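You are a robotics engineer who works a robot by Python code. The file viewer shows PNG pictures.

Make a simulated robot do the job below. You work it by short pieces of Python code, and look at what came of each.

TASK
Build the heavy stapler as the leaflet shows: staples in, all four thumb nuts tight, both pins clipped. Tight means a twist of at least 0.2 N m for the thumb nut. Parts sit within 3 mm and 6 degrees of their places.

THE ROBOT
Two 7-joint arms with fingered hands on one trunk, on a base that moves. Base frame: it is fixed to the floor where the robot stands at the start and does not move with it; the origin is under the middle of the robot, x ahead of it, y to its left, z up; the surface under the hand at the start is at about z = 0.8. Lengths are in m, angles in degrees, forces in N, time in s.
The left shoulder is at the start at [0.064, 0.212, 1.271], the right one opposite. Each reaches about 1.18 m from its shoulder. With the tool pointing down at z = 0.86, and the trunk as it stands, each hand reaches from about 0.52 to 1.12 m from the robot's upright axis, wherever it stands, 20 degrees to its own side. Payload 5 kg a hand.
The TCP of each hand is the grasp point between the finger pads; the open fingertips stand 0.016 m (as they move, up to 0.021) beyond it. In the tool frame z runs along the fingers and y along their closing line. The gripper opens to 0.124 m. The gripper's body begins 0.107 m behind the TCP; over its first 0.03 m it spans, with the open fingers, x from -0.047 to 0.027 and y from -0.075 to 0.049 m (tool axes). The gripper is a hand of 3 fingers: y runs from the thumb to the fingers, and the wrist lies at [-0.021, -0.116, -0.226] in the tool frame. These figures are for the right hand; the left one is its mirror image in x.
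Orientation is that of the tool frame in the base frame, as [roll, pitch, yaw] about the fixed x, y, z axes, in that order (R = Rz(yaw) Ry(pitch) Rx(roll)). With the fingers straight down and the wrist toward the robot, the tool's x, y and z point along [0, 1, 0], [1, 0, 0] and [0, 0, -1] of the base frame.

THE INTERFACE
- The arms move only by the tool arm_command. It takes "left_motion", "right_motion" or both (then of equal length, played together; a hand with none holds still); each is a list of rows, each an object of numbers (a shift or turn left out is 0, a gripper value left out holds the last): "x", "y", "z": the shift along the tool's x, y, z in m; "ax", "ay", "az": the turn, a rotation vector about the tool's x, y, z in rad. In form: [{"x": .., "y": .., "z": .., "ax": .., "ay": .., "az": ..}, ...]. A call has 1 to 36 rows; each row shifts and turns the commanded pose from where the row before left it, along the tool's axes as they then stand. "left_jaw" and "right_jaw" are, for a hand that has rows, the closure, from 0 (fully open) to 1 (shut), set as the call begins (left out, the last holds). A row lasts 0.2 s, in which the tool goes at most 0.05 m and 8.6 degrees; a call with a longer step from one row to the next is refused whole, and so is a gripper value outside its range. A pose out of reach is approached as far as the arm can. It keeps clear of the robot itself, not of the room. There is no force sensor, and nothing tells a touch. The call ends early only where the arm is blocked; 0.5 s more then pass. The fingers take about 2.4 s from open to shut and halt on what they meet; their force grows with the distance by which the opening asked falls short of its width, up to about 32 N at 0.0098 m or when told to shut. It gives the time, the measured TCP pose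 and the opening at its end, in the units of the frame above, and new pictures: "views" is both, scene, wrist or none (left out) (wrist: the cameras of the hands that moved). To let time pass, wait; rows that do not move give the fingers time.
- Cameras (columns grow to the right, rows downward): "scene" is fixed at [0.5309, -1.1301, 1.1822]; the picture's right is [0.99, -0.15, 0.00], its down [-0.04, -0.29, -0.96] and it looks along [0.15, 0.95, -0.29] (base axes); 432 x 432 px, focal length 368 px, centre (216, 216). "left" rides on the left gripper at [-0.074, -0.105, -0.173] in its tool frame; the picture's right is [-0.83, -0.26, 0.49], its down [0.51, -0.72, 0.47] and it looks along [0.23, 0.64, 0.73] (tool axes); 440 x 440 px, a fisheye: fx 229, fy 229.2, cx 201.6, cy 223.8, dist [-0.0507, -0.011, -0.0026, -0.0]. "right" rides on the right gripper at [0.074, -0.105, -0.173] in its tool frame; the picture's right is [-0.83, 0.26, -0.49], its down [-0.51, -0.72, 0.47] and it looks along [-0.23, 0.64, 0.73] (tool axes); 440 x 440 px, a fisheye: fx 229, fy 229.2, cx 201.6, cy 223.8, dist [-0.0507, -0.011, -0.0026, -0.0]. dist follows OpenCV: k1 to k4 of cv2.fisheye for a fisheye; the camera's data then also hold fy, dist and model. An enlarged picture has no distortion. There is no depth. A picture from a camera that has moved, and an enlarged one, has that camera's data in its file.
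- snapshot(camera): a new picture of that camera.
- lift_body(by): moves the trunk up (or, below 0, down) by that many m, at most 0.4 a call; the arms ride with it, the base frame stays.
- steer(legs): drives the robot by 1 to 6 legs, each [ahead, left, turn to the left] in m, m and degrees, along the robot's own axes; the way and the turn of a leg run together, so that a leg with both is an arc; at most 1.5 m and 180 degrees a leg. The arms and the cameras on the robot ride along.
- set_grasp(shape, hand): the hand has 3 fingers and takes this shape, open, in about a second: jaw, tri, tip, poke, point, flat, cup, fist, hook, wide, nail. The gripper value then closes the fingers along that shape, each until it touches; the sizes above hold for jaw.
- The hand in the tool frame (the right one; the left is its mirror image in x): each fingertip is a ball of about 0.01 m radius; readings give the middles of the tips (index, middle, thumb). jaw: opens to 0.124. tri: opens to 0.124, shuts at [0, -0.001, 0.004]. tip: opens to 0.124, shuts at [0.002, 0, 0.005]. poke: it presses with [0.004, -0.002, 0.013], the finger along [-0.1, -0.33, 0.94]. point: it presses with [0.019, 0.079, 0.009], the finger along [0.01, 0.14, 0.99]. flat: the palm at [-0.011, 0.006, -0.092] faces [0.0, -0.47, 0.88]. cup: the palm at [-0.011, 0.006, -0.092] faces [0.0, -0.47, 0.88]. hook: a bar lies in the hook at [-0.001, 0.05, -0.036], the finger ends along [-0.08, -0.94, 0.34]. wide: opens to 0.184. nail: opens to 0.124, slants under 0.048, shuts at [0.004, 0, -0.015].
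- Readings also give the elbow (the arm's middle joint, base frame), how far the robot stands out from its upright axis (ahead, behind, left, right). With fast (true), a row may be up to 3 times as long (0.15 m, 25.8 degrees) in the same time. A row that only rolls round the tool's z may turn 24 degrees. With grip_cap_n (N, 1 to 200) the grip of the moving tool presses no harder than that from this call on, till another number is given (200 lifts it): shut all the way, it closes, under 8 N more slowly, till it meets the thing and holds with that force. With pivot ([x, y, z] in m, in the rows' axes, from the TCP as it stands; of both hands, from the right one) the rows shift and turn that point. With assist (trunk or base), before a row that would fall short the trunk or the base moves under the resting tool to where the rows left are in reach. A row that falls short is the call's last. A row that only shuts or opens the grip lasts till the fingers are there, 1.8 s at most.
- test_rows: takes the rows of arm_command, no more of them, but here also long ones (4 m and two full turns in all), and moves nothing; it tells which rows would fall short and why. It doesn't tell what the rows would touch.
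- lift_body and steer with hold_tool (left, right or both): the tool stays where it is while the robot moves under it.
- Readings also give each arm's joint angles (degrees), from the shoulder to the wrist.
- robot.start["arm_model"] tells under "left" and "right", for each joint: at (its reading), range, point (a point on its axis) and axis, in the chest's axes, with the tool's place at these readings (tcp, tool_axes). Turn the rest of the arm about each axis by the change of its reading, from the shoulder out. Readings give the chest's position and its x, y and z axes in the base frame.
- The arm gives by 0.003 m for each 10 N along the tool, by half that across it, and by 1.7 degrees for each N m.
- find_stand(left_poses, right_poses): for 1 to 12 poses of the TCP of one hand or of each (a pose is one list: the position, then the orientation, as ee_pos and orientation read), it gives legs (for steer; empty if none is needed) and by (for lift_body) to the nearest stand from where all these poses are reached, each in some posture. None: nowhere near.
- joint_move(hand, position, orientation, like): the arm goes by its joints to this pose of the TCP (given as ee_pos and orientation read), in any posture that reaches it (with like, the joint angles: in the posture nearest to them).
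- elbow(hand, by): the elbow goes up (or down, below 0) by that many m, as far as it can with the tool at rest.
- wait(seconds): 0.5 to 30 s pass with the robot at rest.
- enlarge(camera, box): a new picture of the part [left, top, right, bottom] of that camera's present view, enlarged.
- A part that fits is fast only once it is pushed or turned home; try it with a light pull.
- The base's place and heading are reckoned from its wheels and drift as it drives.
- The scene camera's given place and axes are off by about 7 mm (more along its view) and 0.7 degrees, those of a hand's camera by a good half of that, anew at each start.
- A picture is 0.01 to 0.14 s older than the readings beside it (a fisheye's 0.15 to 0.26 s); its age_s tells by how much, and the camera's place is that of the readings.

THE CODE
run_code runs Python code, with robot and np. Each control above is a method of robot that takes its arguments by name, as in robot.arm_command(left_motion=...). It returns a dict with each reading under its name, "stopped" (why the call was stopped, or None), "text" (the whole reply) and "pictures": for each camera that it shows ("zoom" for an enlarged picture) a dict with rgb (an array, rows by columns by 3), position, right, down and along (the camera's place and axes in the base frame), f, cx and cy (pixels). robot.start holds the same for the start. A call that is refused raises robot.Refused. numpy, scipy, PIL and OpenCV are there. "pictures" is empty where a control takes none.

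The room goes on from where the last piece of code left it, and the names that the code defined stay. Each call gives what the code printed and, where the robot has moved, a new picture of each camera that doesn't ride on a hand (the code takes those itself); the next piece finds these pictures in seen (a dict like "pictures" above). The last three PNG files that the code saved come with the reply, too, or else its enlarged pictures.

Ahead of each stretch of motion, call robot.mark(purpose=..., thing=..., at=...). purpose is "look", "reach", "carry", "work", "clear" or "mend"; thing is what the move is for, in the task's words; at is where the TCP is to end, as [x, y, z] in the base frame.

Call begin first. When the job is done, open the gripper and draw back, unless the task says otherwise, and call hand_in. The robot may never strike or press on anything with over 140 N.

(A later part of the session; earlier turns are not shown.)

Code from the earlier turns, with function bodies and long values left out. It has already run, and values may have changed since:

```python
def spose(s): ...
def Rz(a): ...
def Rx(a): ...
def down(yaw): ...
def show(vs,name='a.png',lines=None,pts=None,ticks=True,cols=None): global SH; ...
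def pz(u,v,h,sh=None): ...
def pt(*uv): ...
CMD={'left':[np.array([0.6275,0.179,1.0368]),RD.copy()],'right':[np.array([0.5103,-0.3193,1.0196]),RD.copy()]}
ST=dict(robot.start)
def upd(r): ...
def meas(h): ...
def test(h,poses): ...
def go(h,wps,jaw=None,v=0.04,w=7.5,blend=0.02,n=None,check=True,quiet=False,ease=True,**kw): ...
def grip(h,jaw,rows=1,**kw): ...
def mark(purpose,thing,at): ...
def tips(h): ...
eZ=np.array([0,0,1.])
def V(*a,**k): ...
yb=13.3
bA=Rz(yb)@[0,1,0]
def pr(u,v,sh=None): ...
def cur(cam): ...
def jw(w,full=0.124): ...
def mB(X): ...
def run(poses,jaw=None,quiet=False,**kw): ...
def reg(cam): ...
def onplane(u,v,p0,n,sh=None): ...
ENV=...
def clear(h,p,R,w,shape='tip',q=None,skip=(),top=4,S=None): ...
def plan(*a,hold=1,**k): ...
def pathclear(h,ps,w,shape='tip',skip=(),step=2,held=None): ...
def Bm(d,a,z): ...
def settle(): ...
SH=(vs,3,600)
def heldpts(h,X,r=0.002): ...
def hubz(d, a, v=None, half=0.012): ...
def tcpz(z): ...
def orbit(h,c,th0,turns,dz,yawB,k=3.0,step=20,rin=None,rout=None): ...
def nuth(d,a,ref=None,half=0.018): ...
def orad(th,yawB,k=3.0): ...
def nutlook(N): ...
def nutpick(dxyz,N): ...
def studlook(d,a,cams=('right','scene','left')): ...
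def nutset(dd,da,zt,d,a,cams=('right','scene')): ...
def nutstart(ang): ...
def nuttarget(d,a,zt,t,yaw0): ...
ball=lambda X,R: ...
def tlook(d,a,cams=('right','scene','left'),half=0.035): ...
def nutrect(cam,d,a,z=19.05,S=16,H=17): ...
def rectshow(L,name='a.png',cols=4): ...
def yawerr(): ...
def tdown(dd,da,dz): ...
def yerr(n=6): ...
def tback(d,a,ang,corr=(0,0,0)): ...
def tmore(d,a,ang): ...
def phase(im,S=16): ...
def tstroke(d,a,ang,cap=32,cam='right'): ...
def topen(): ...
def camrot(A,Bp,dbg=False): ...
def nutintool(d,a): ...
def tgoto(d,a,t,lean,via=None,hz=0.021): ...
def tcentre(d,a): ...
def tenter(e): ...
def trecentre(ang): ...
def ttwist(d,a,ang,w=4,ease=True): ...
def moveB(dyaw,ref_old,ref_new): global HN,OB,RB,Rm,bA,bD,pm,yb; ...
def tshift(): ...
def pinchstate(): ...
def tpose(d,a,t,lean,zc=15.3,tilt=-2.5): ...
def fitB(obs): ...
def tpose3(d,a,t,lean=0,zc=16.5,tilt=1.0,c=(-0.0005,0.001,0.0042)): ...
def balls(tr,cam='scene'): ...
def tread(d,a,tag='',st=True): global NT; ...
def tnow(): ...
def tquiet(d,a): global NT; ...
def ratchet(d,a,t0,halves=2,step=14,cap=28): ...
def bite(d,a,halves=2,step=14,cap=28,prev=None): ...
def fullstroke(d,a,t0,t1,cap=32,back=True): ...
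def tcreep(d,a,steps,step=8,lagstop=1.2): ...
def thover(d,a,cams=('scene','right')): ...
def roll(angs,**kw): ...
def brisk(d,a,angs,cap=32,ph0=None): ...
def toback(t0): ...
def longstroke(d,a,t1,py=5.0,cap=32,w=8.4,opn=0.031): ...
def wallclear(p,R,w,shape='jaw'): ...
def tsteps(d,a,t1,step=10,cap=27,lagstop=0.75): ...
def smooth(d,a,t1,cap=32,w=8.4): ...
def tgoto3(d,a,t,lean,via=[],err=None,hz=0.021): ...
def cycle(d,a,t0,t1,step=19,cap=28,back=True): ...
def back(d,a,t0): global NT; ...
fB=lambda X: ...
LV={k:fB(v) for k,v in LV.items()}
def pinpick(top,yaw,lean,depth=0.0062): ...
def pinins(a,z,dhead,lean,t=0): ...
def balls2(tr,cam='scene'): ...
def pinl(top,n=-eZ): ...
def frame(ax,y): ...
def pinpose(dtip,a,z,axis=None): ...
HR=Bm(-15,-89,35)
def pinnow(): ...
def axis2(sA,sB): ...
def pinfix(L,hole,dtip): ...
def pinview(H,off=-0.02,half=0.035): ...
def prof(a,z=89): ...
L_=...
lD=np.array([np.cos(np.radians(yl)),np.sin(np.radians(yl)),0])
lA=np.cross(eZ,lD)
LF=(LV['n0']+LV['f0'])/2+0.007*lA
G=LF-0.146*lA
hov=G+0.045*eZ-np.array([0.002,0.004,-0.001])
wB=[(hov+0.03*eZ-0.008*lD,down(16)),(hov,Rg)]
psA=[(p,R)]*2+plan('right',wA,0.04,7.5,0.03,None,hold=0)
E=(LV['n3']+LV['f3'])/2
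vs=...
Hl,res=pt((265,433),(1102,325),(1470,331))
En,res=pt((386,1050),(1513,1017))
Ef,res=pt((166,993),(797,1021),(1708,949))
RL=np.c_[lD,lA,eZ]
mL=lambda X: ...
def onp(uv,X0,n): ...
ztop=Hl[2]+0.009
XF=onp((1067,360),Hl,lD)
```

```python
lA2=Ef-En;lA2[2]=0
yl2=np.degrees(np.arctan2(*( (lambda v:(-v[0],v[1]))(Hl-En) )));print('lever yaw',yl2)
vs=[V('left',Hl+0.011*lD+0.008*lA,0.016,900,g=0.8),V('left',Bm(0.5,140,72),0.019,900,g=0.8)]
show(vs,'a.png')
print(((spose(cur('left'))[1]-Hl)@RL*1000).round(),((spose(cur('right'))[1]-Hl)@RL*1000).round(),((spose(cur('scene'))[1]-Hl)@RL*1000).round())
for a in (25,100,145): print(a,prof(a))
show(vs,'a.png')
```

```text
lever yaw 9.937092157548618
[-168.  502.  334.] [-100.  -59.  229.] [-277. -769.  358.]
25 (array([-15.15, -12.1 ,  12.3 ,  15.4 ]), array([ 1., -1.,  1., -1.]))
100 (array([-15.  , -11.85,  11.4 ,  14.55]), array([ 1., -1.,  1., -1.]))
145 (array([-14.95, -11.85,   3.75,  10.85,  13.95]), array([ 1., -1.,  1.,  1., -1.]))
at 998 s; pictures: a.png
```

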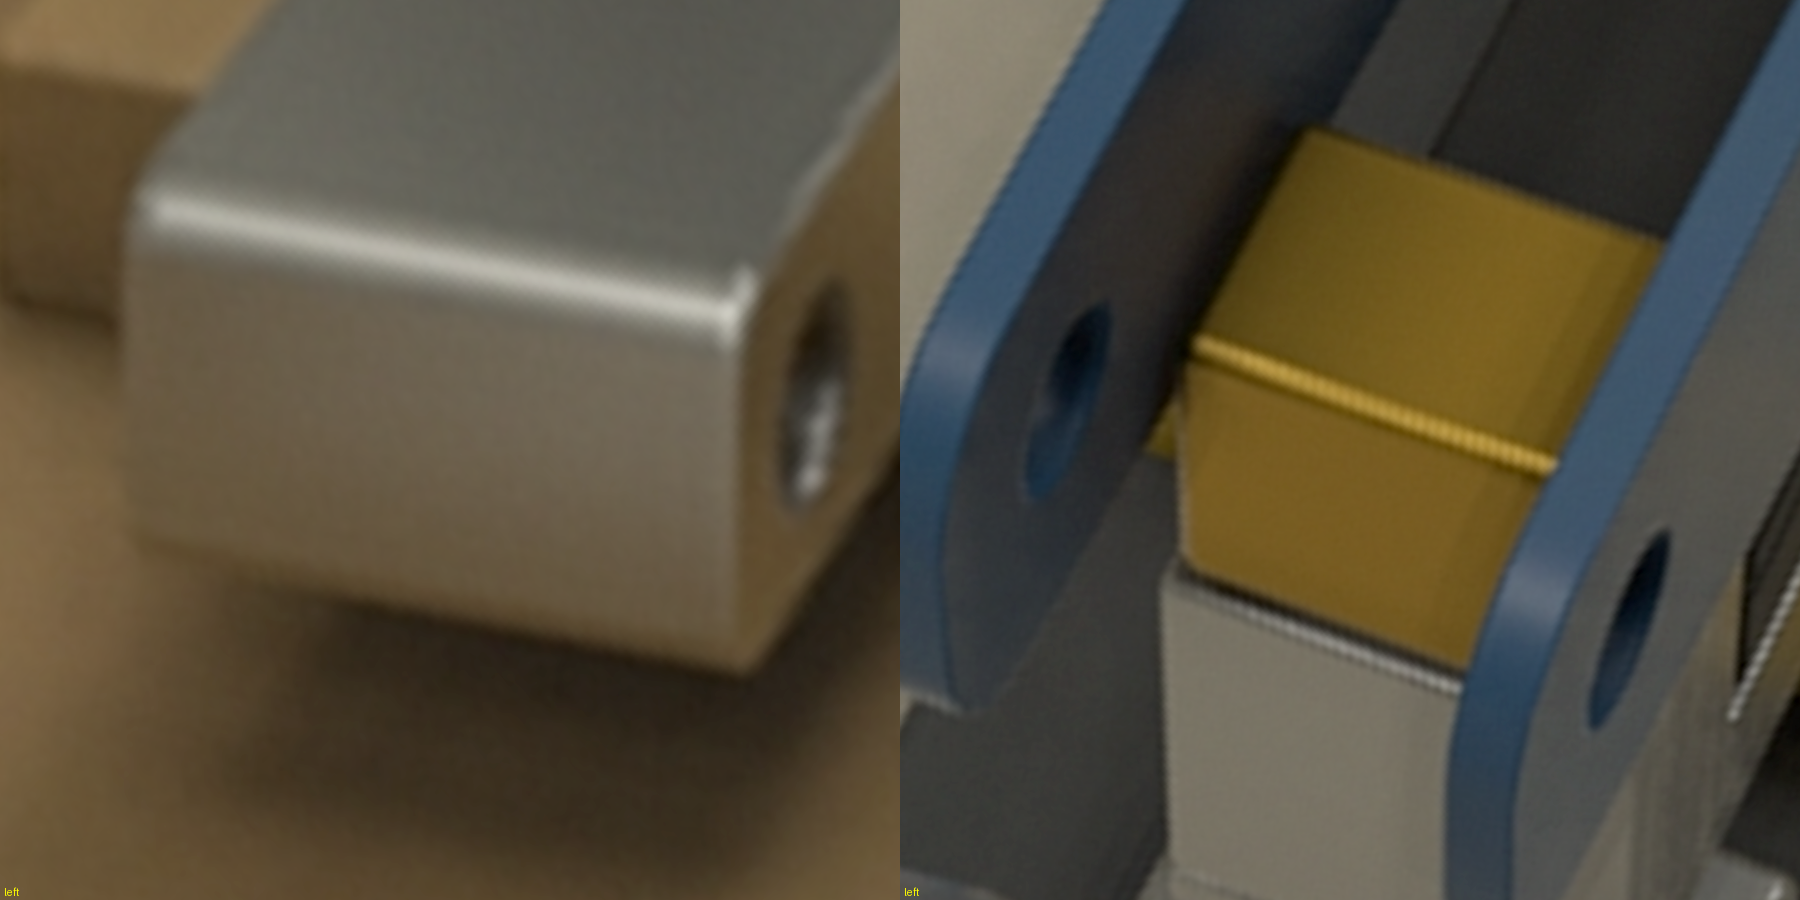

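```python
yl=9.94;lD=np.array([np.cos(np.radians(yl)),np.sin(np.radians(yl)),0]);lA=np.cross(eZ,lD);RL=np.c_[lD,lA,eZ]
HC=Hl+0.0115*lD   # centre of the lever's bore
def levl(H,Rl):
    prof_=[(8.7,-8.7),(8.7,8.7),(-189,8.7),(-240,18.8),(-312,18.8),(-312,9.3),(-240,9.3),(-189,-8.7),(8.7,-8.7)]
    return [np.array([H+Rl@np.array([d,a,z])/1000 for a,z in prof_]) for d in(-11.5,11.5)]+[np.array([H+Rl@np.array([-11.5,4.2*np.cos(t),4.2*np.sin(t)])/1000 for t in np.linspace(0,6.3,24)])]
G=HC-0.140*lA
vs=[V('right',G-0.03*lD-0.02*lA,0.06,640),V('scene',G-0.03*lD-0.04*lA,0.07,640),V('scene',HC-0.25*lA,0.06,640)]
show(vs,'a.png',lines=levl(HC,RL))
Gt=G.copy();Gt[2]=0.8364;Rg=down(yl)
for w in (0.04,0.034): print(w,clear('right',Gt,Rg,w,'jaw',top=4))
```

```text
0.04 [(5.9, 'grip'), (5.9, 'lever'), (15.2, 'boardR'), (20.4, 'table')]
0.034 [(2.9, 'lever'), (8.3, 'grip'), (15.2, 'boardR'), (20.4, 'table')]
at 998 s; pictures: a.png
```

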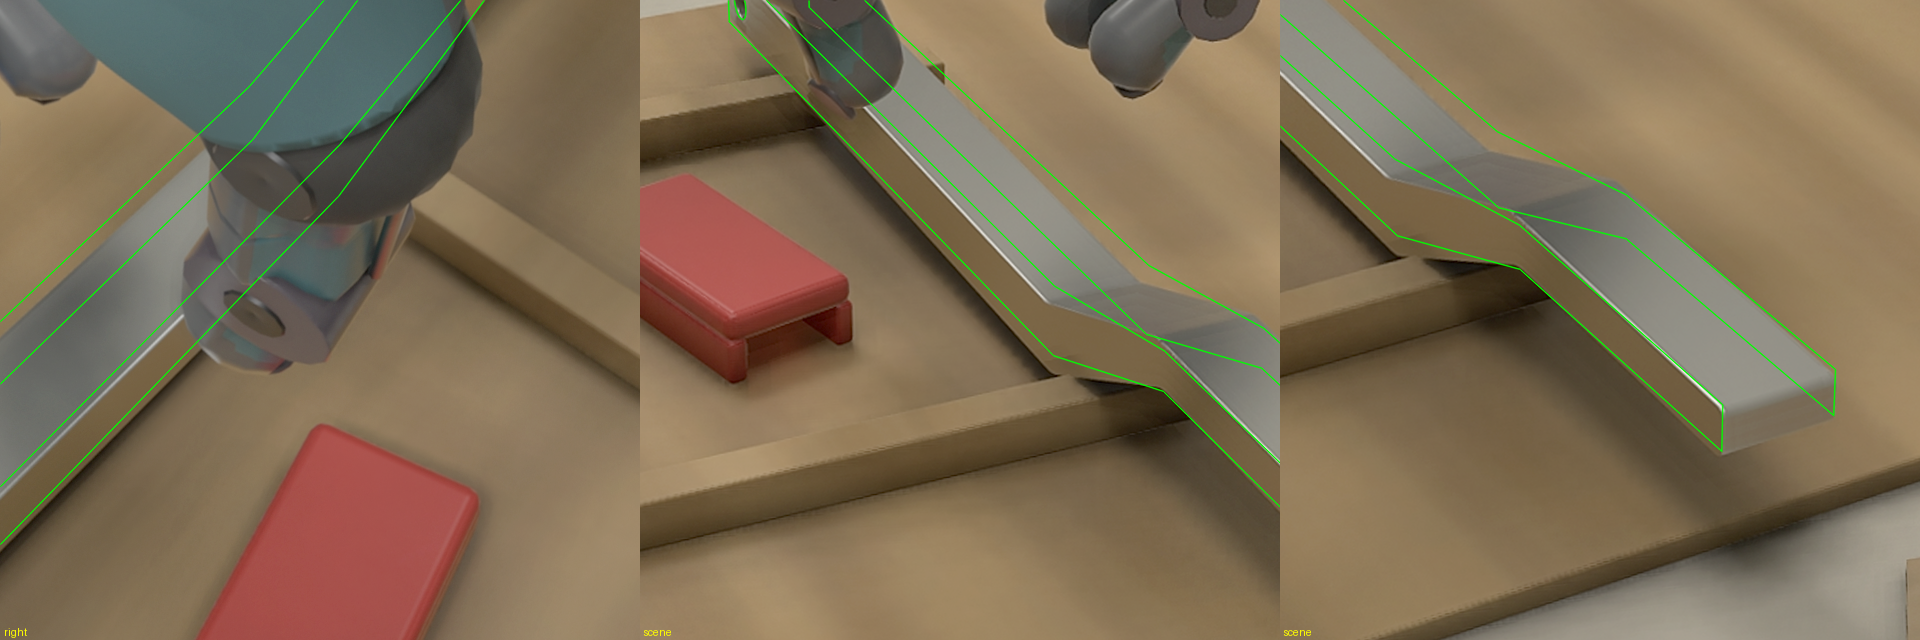

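```python
Gt=G-0.0005*lD;Gt[2]=0.835
off=np.array([-0.0006,0.003,-0.0025])
mark('reach','lever',Gt)
go('right',[(Gt-off+0.02*eZ,Rg),(Gt-off,Rg,0.008)],jaw=jw(0.038),v=0.015)
print('TCP err',((meas('right')[0]-Gt)@RL*1000).round(1))
vs=[V('right',G,0.04,640),V('scene',G,0.04,640),V('left',G,0.04,640)]
show(vs,'a.png',pts=tips('right'))
```

```text
right t=999.9 cmd [ 0.7172 -0.4794  0.8375] meas-cmd mm [-0.8  4.1 -2. ] deg [ 0.13  0.43 -0.24] w 0.039 q [100.5, 73.5, -100.4, 97.4, 65.7, -33.2, 27.5]
TCP err [0.  1.1 0.5]
at 1000 s; pictures: scene, a.png
```

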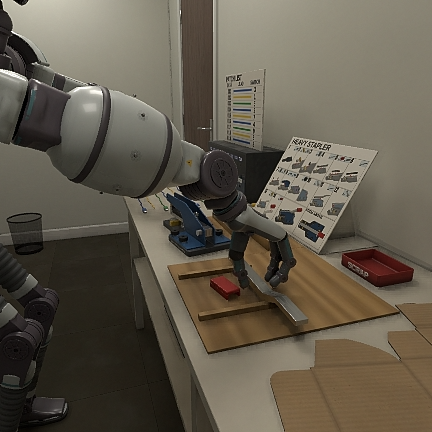

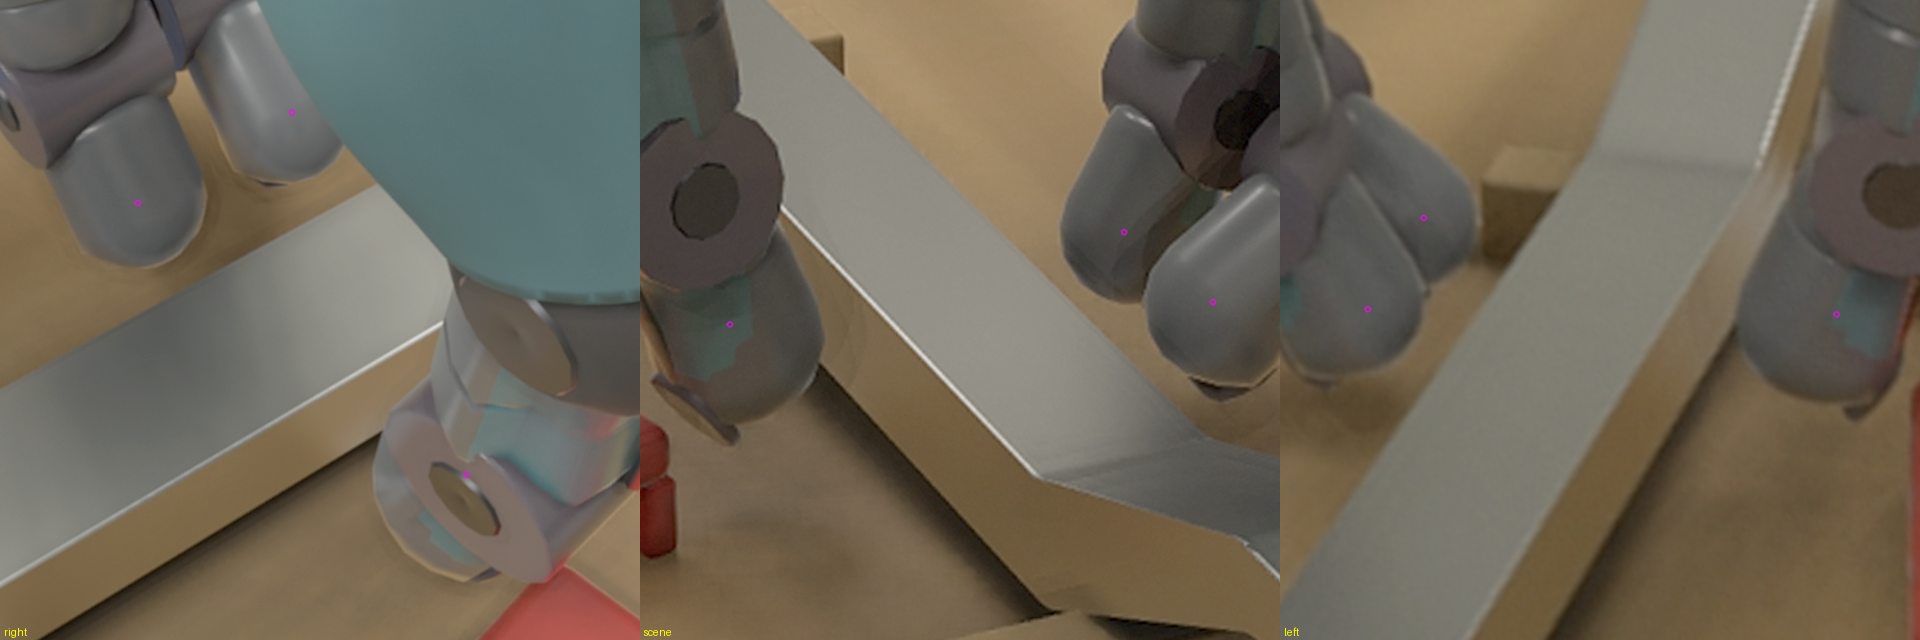

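```python
mL=lambda X:((np.asarray(X)-HC)@RL*1000).round(1)
b,res=pt((1040,477),(1757,170));print(mL(b),res)
b,res=pt((1203,437),(1592,158));print(mL(b),res)
print(mL(tips('right')))
```

```text
[  -9.9 -183.6    1.9] [0.0004, 0.0004]
[  12.3 -182.6    1.5] [0.0003, 0.0003]
[[  27.5 -130.9    2.3]
 [  27.5 -155.4    3.6]
 [ -30.6 -138.5    5.5]]
at 1000 s; pictures: none, as the robot has not moved
```

```python
b=onplane(1055,607,HC-0.0105*lD,lD);print('bend bottom',mL(b))
p,R=CMD['right']
q=p-0.0055*eZ+0.0018*lD
mark('reach','lever',q)
go('right',[(q,R)],jaw=jw(0.033),v=0.004,quiet=True)
grip('right',1.0,grip_cap_n=22)
m0=meas('right');print(ST['right_fingertips'],mL(tips('right')))
mark('carry','lever',q+0.012*eZ)
go('right',[(q+0.012*eZ,R)],v=0.004,grip_cap_n=22)
print(ST['right_fingertips'],mL(tips('right')))
vs=[V('right',G,0.04,640),V('scene',G-0.05*lA,0.1,640),V('left',HC-0.03*lA,0.06,640)]
show(vs,'a.png',pts=tips('right'))
```

```text
bend bottom [ -10.5 -188.5  -13.5]
right t=1002.4 cmd [ 0.7189 -0.4791  0.832 ] meas-cmd mm [ 0.4  4.  -3.1] deg [ 0.24  0.35 -0.24] w 0.0161 q [100.0, 73.1, -100.4, 96.9, 65.4, -32.7, 27.7]
[[0.0076, 0.0172, 0.005], [-0.0158, 0.0183, 0.004], [0.0003, -0.0205, 0.0035]] [[  19.6 -131.7   -3.4]
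 [  20.6 -155.1   -2.5]
 [ -18.1 -138.8   -1.7]]
right t=1003.7 cmd [ 0.7189 -0.4791  0.844 ] meas-cmd mm [ 0.3  2.  -3.7] deg [ 0.15  0.33 -0.24] w 0.0156 q [100.6, 73.6, -99.8, 97.6, 66.1, -33.9, 27.1]
[[0.0076, 0.0172, 0.005], [-0.0145, 0.0178, 0.0054], [0.0003, -0.0205, 0.0035]] [[  19.2 -133.6    8. ]
 [  19.7 -155.7    7.5]
 [ -18.5 -140.8    9.7]]
at 1004 s; pictures: scene, a.png
```

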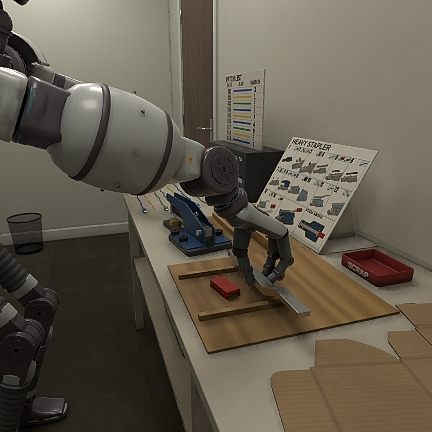

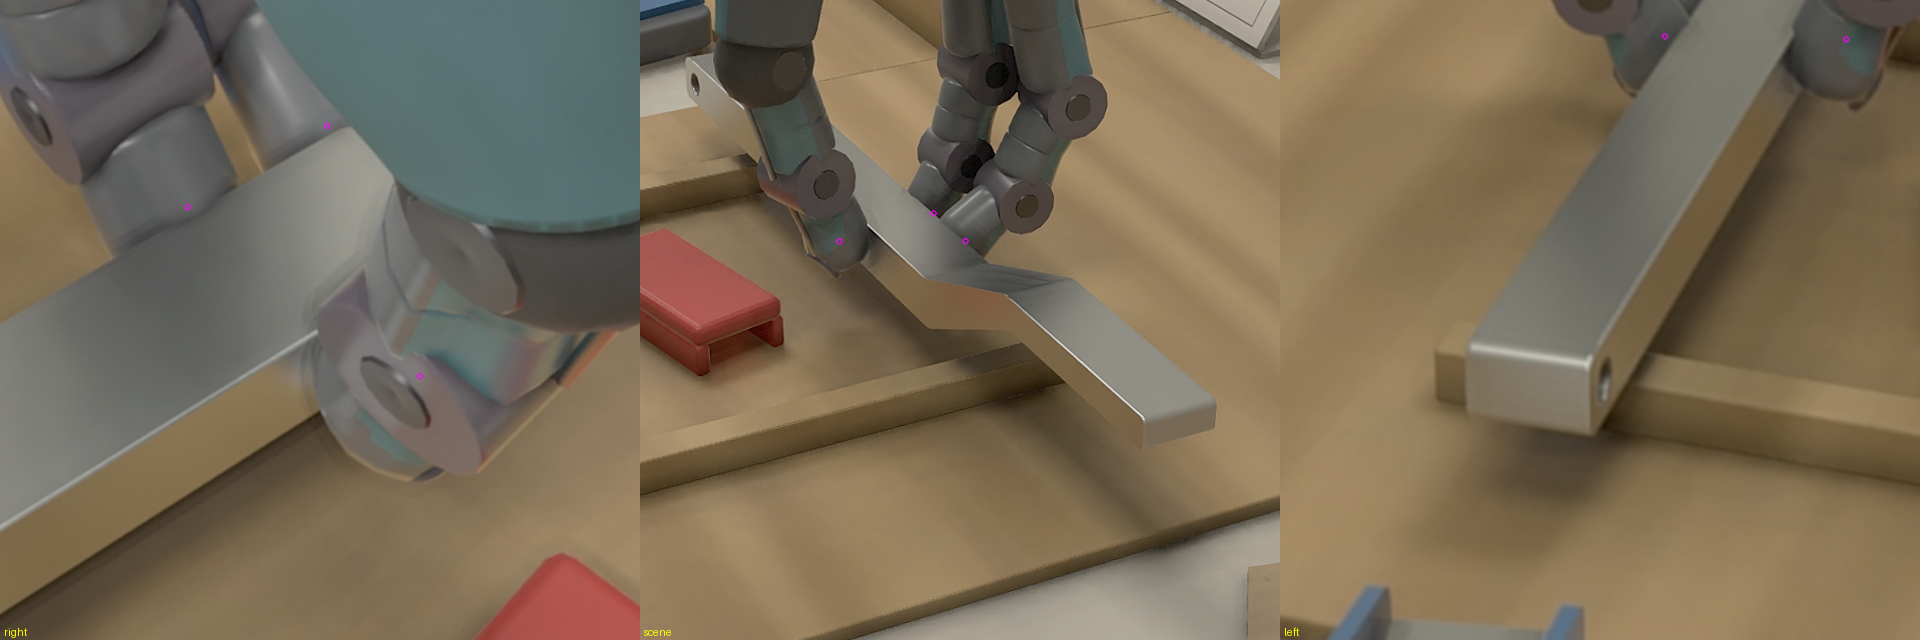

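```python
settle();reg('right');reg('left')
E=HC-0.312*lA+0.035*eZ
vs=[V('right',HC+0.005*eZ,0.03,640),V('left',HC+0.005*eZ,0.03,640),V('scene',HC+0.005*eZ,0.03,640),V('right',E,0.035,640),V('left',HC-0.06*lA,0.08,640),V('scene',E,0.035,640)]
show(vs,'a.png')
```

```text
right leaf pts 88 true-cmd mm [ 0.2  3.3 -2.8] deg [ 0.06  0.25 -0.23]
left leaf pts 115 true-cmd mm [-0.1 -1.3  0.3] deg [ 0.29  0.15 -0.36]
at 1004 s; pictures: scene, a.png
```

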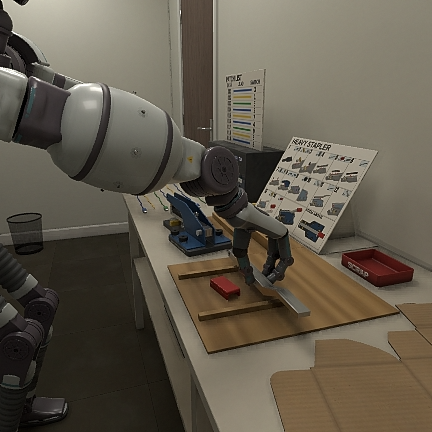

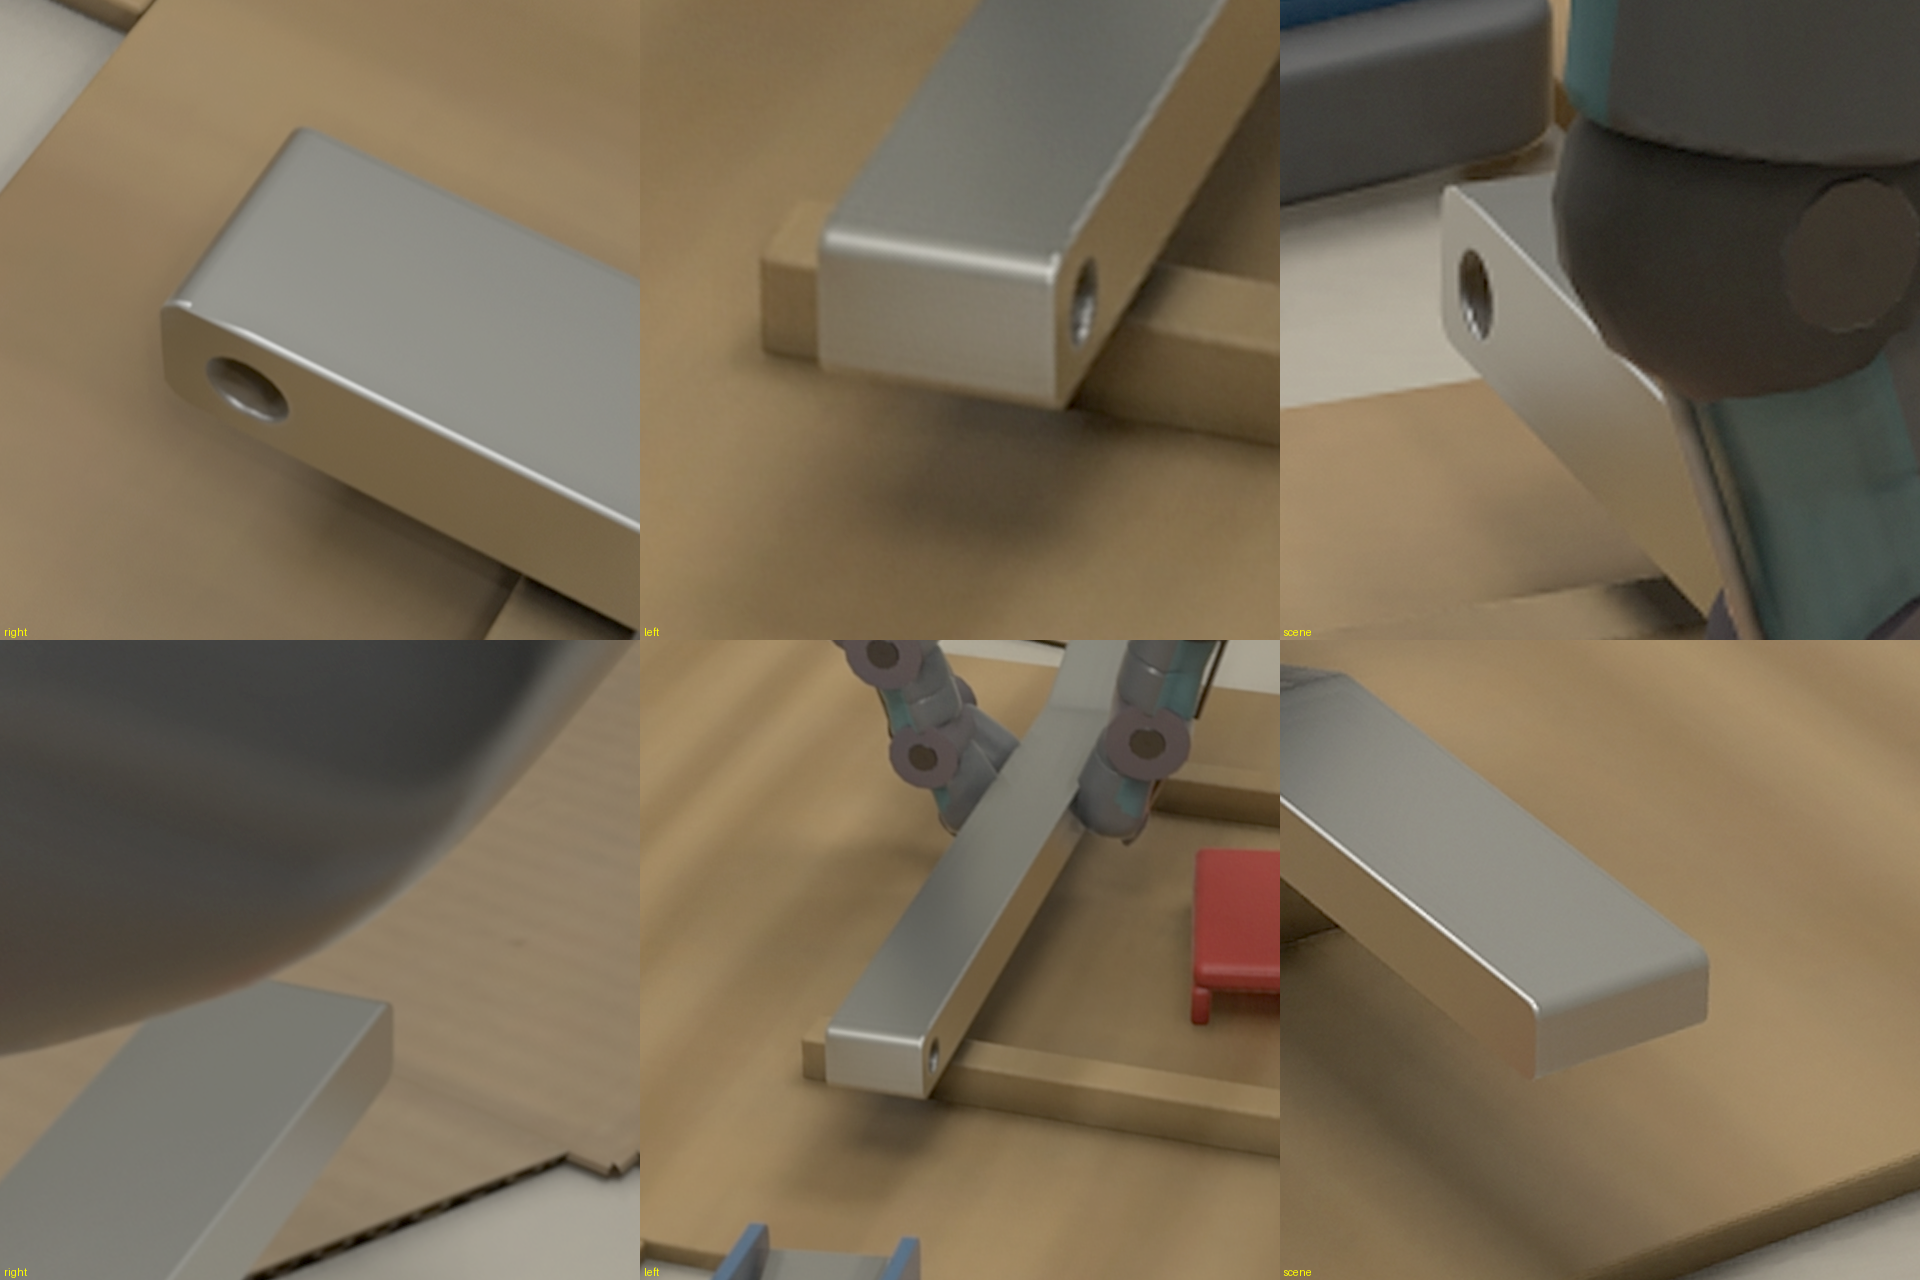

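```python
H1,res=pt((248,388),(1084,301),(1475,294));print(mL(H1),res)
E1,res=pt((389,1004),(1535,1003));print(mL(E1),res, 'before',mL(Hl),mL(En))
print('yaw change',np.degrees(np.arctan2((mL(H1)-mL(E1))[0],(mL(H1)-mL(E1))[1])))
```

```text
[-12.3   0.3   9.6] [0.0002, 0.0001, 0.0002]
[  -8.3 -311.4   31.8] [0.0002, 0.0002] before [-11.5   0.    0. ] [ -11.5 -311.7   18. ]
yaw change -0.7352279066733712
at 1004 s; pictures: none, as the robot has not moved
```

```python
def levframe(H,E):
    """H: hole on the near face, E: near top corner of the raised end"""
    v=H-E;yaw=np.degrees(np.arctan2(-v[0],v[1]));pit=np.degrees(np.arctan2(v[2],np.hypot(v[0],v[1])))+np.degrees(np.arctan2(28.3,311))
    Rl=Rz(yaw)@Rx(pit);print('lever yaw-yb %.2f pitch(nose up) %.2f len %.1f'%(yaw-yb,pit,np.linalg.norm(v)*1000));return H+0.0115*Rl[:,0],Rl
def levl(H,Rl):
    prof_=[(8.7,-8.7),(8.7,8.7),(-183,8.2),(-237,28.6),(-311,28.6),(-311,19),(-239,19),(-187,-8.0),(8.7,-8.7)]
    return [np.array([H+Rl@np.array([d,a,z])/1000 for a,z in prof_]) for d in(-11.5,11.5)]+[np.array([H+Rl@np.array([-11.5,4.2*np.cos(t),4.2*np.sin(t)])/1000 for t in np.linspace(0,6.3,24)])]
Hn,Rn=levframe(H1,E1)
LVH=(CMD['right'][1].T@(Hn-CMD['right'][0]),CMD['right'][1].T@Rn)
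dc=lambda a:0.1-(a-25)*0.005
def levpose(a,z,pit=0,dd=0):
    Rl=Rz(yb+0.29)@Rx(pit);R=Rl@LVH[1].T;return Bm(dc(a)+dd,a,z)-R@LVH[0],R
p,R=CMD['right'];pe,Re=levpose(-56,85.5)
wps=[(p+0.035*eZ,R,0.02),levpose(-150,80),(pe,Re)]
ps=plan('right',wps,0.03,4,0.04,None)
X=np.concatenate([np.linspace(L[i],L[i+1],12) for L in levl(Hn,Rn)[:2] for i in range(len(L)-1)])
ENV.pop('lever',None)
_=pathclear('right',ps,0.023,'jaw',held=heldpts('right',X,0.0005),skip=(),step=1)
print(test('right',ps+[levpose(60,85),levpose(123,80.5,-4.5)]))
```

```text
lever yaw-yb -9.69 pitch(nose up) 1.13 len 312.5
right 10 rows; ik err 0.0 end q [ 84.  71. -73. 115.  58. -51.  31.] cam 96 [('plateB', (8.3, 8)), ('plateA', (8.4, 8)), ('batten2', (15.7, 0)), ('batten1', (16.7, 0))]
True
at 1004 s; pictures: scene
```

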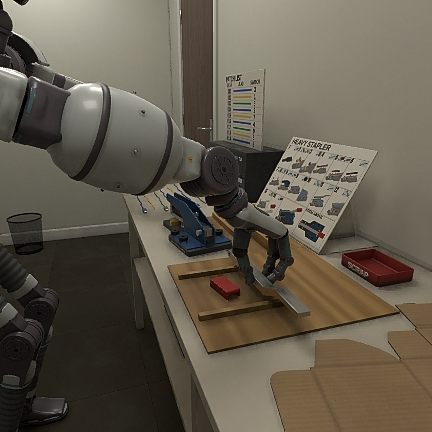

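```python
mark('carry','lever',pe)
go('right',wps,v=0.022,w=3,blend=0.04,grip_cap_n=22)
settle();reg('right');reg('left')
Hp,Rp=CMD['right'][0]+CMD['right'][1]@LVH[0],CMD['right'][1]@LVH[1]
E=Hp+Rp@np.array([0,-.311,.028])
def levviews(Hp,E): return [V('right',Hp,0.035,640),V('left',Hp,0.035,640),V('scene',Hp,0.035,640),V('right',E,0.035,640),V('left',E,0.035,640),V('scene',E,0.035,640)]
show(levviews(Hp,E),'a.png')
```

```text
right t=1006.7 cmd [ 0.6797 -0.3204  0.9137] meas-cmd mm [-0.4  6.  -1.6] deg [ 0.2   0.41 -0.33] w 0.0156 q [103.7, 71.0, -94.8, 115.2, 58.6, -46.5, 36.1]
right leaf pts 115 true-cmd mm [ 0.7  4.3 -1.9] deg [ 0.36  0.28 -0.26]
left leaf pts 115 true-cmd mm [-0.1 -1.5  0.3] deg [ 0.29  0.14 -0.37]
at 1007 s; pictures: scene, a.png
```

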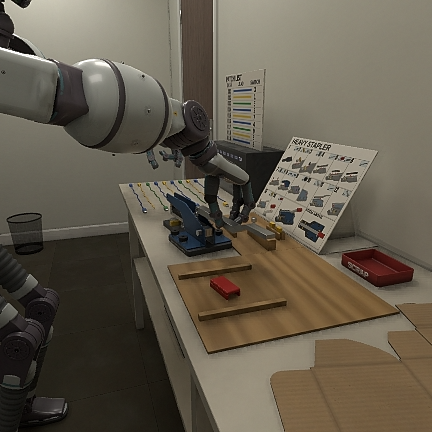

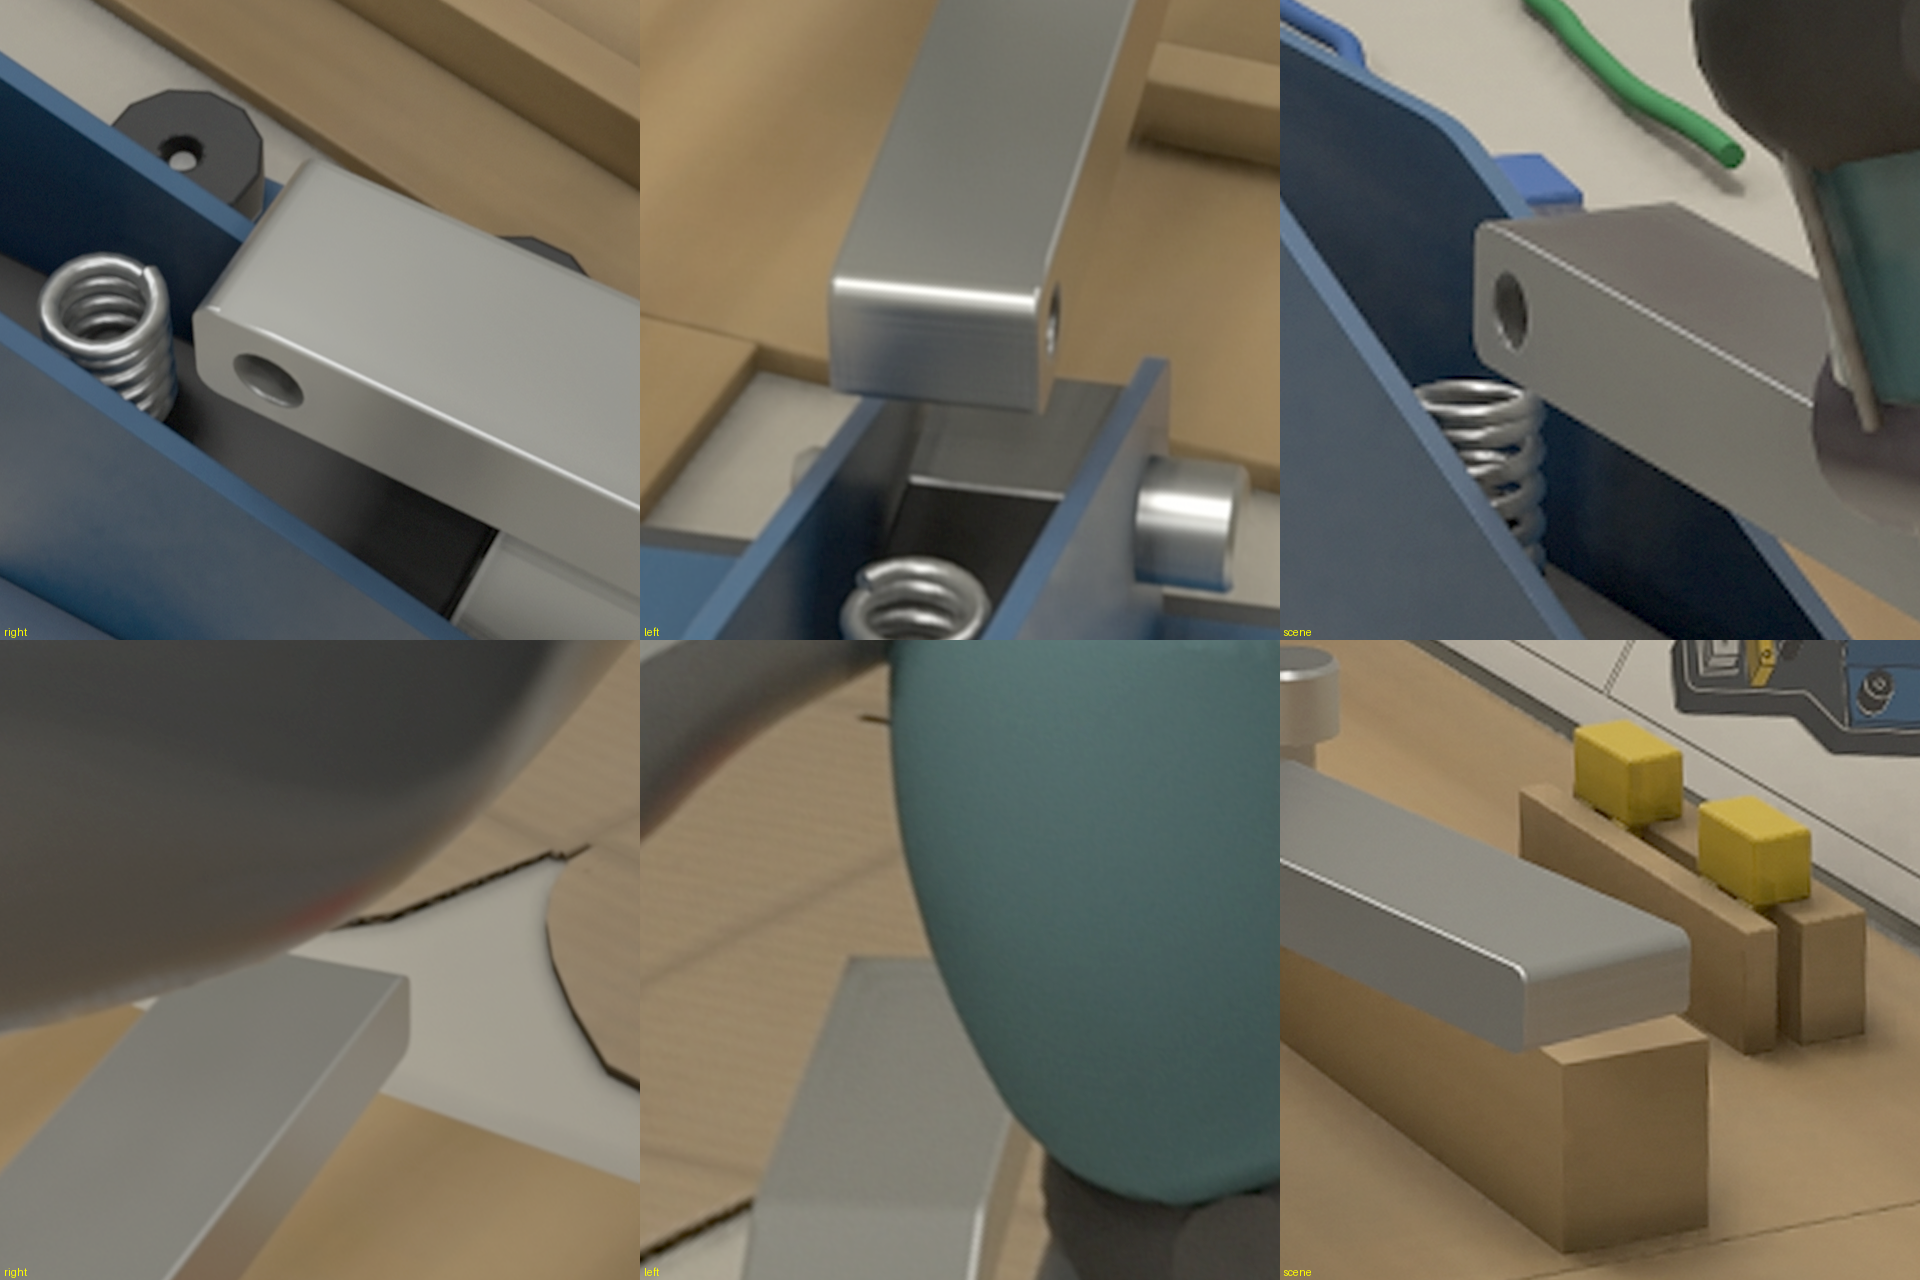

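```python
H1,res=pt((268,380),(1052,326),(1511,310));print('hole',mB(H1),res)
E1,res=pt((406,978),(1523,970));print('end',mB(E1),res)
Hn,Rn=levframe(H1,E1);print(mB(Hn))
s_,res=pt((103,306),(917,607),(1475,400));print('spring top',mB(s_),res)
# plate edges: near plate inner top edge, far plate inner top edge (lines from 2 views)
def line2(sA,sB):
    N=[];c=[]
    for s in(sA,sB):
        (o,d0),(o,d1)=pr(*s[0]),pr(*s[1]);n=np.cross(d0,d1);n/=np.linalg.norm(n);N.append(n@RB);c.append(n@(o-OB)*1000)
    N=np.array(N);c=np.array(c)
    return lambda a:np.linalg.solve(N[:,[0,2]],c-N[:,1]*a).round(2)
ni=line2(((2,313),(468,638)),((1143,361),(990,638)));fi=line2(((2,77),(243,241)),((885,401),(700,638)))
print('near inner',ni(-25),ni(-50),'far inner',fi(-25),fi(-50))
show(SH[0],'a.png',lines=levl(Hn,Rn)+[np.array([Bm(f(a)[0],a,f(a)[1]) for a in(-100,10)]) for f in(ni,fi)])
```

```text
hole [ -9.8 -55.   87.3] [0.0003, 0.0004, 0.0004]
end [  -8.1 -366.3  114.2] [0.0003, 0.0003]
lever yaw-yb 0.31 pitch(nose up) 0.26 len 312.4
[  1.7 -55.   87.3]
spring top [ -0.8 -26.9  68.5] [0.0001, 0.0001, 0.0001]
near inner [ 56.75 -95.52] [ 33.94 -48.05] far inner [ 9.72 83.67] [12.27 70.16]
at 1007 s; pictures: a.png
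```

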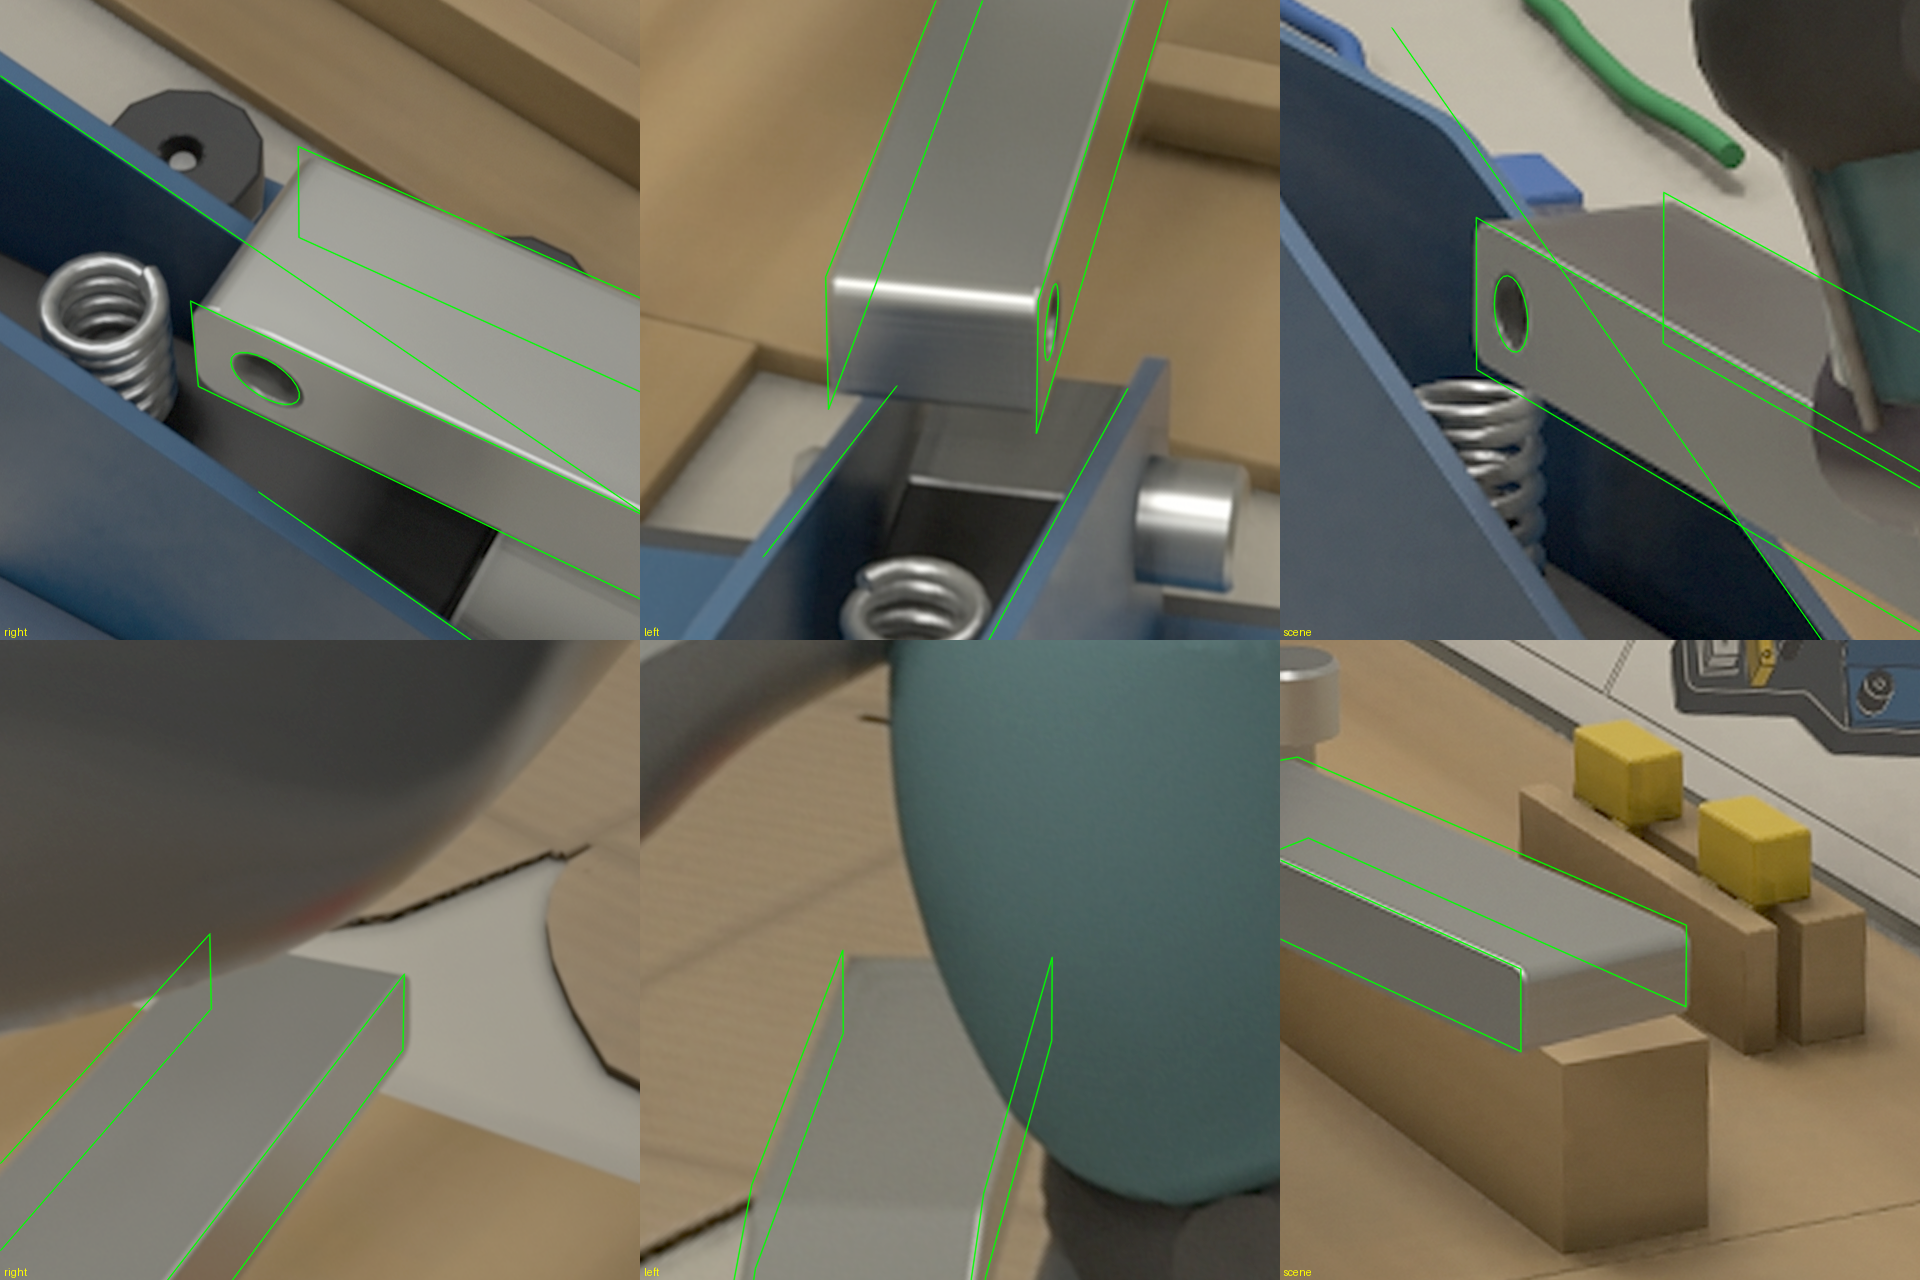

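```python
ns=RB@np.array([0,-0.358,1]);X0=Bm(0,13,89)
for nm,uv in [('near in',(1143,361)),('near in',(990,638)),('near out',(1026,638)),('far in',(885,401)),('far in',(708,638)),('far out',(673,638))]: print(nm,mB(onplane(*uv,X0,ns)))
for nm,uv in [('lever far',(829,340)),('lever near',(1038,350))]: print(nm,mB(onplane(*uv,Bm(0,-46.5,0),bA)))
for a in (25,100): print(a,prof(a))
show(SH[0][:3],'a.png')
```

```text
near in [ -12.4 -107.5   45.9]
near in [-12.3  -7.5  81.7]
near out [-15.7  -8.8  81.2]
far in [ 14.3 -79.4  55.9]
far in [14.2  2.1 85.1]
far out [17.4  3.3 85.5]
lever far [ 13.  -46.5  87.6]
lever near [ -9.9 -46.5  89.5]
25 (array([-15.15, -12.1 ,  12.3 ,  15.4 ]), array([ 1., -1.,  1., -1.]))
100 (array([-14.95, -11.85,  11.45,  14.55]), array([ 1., -1.,  1., -1.]))
at 1007 s; pictures: a.png
```

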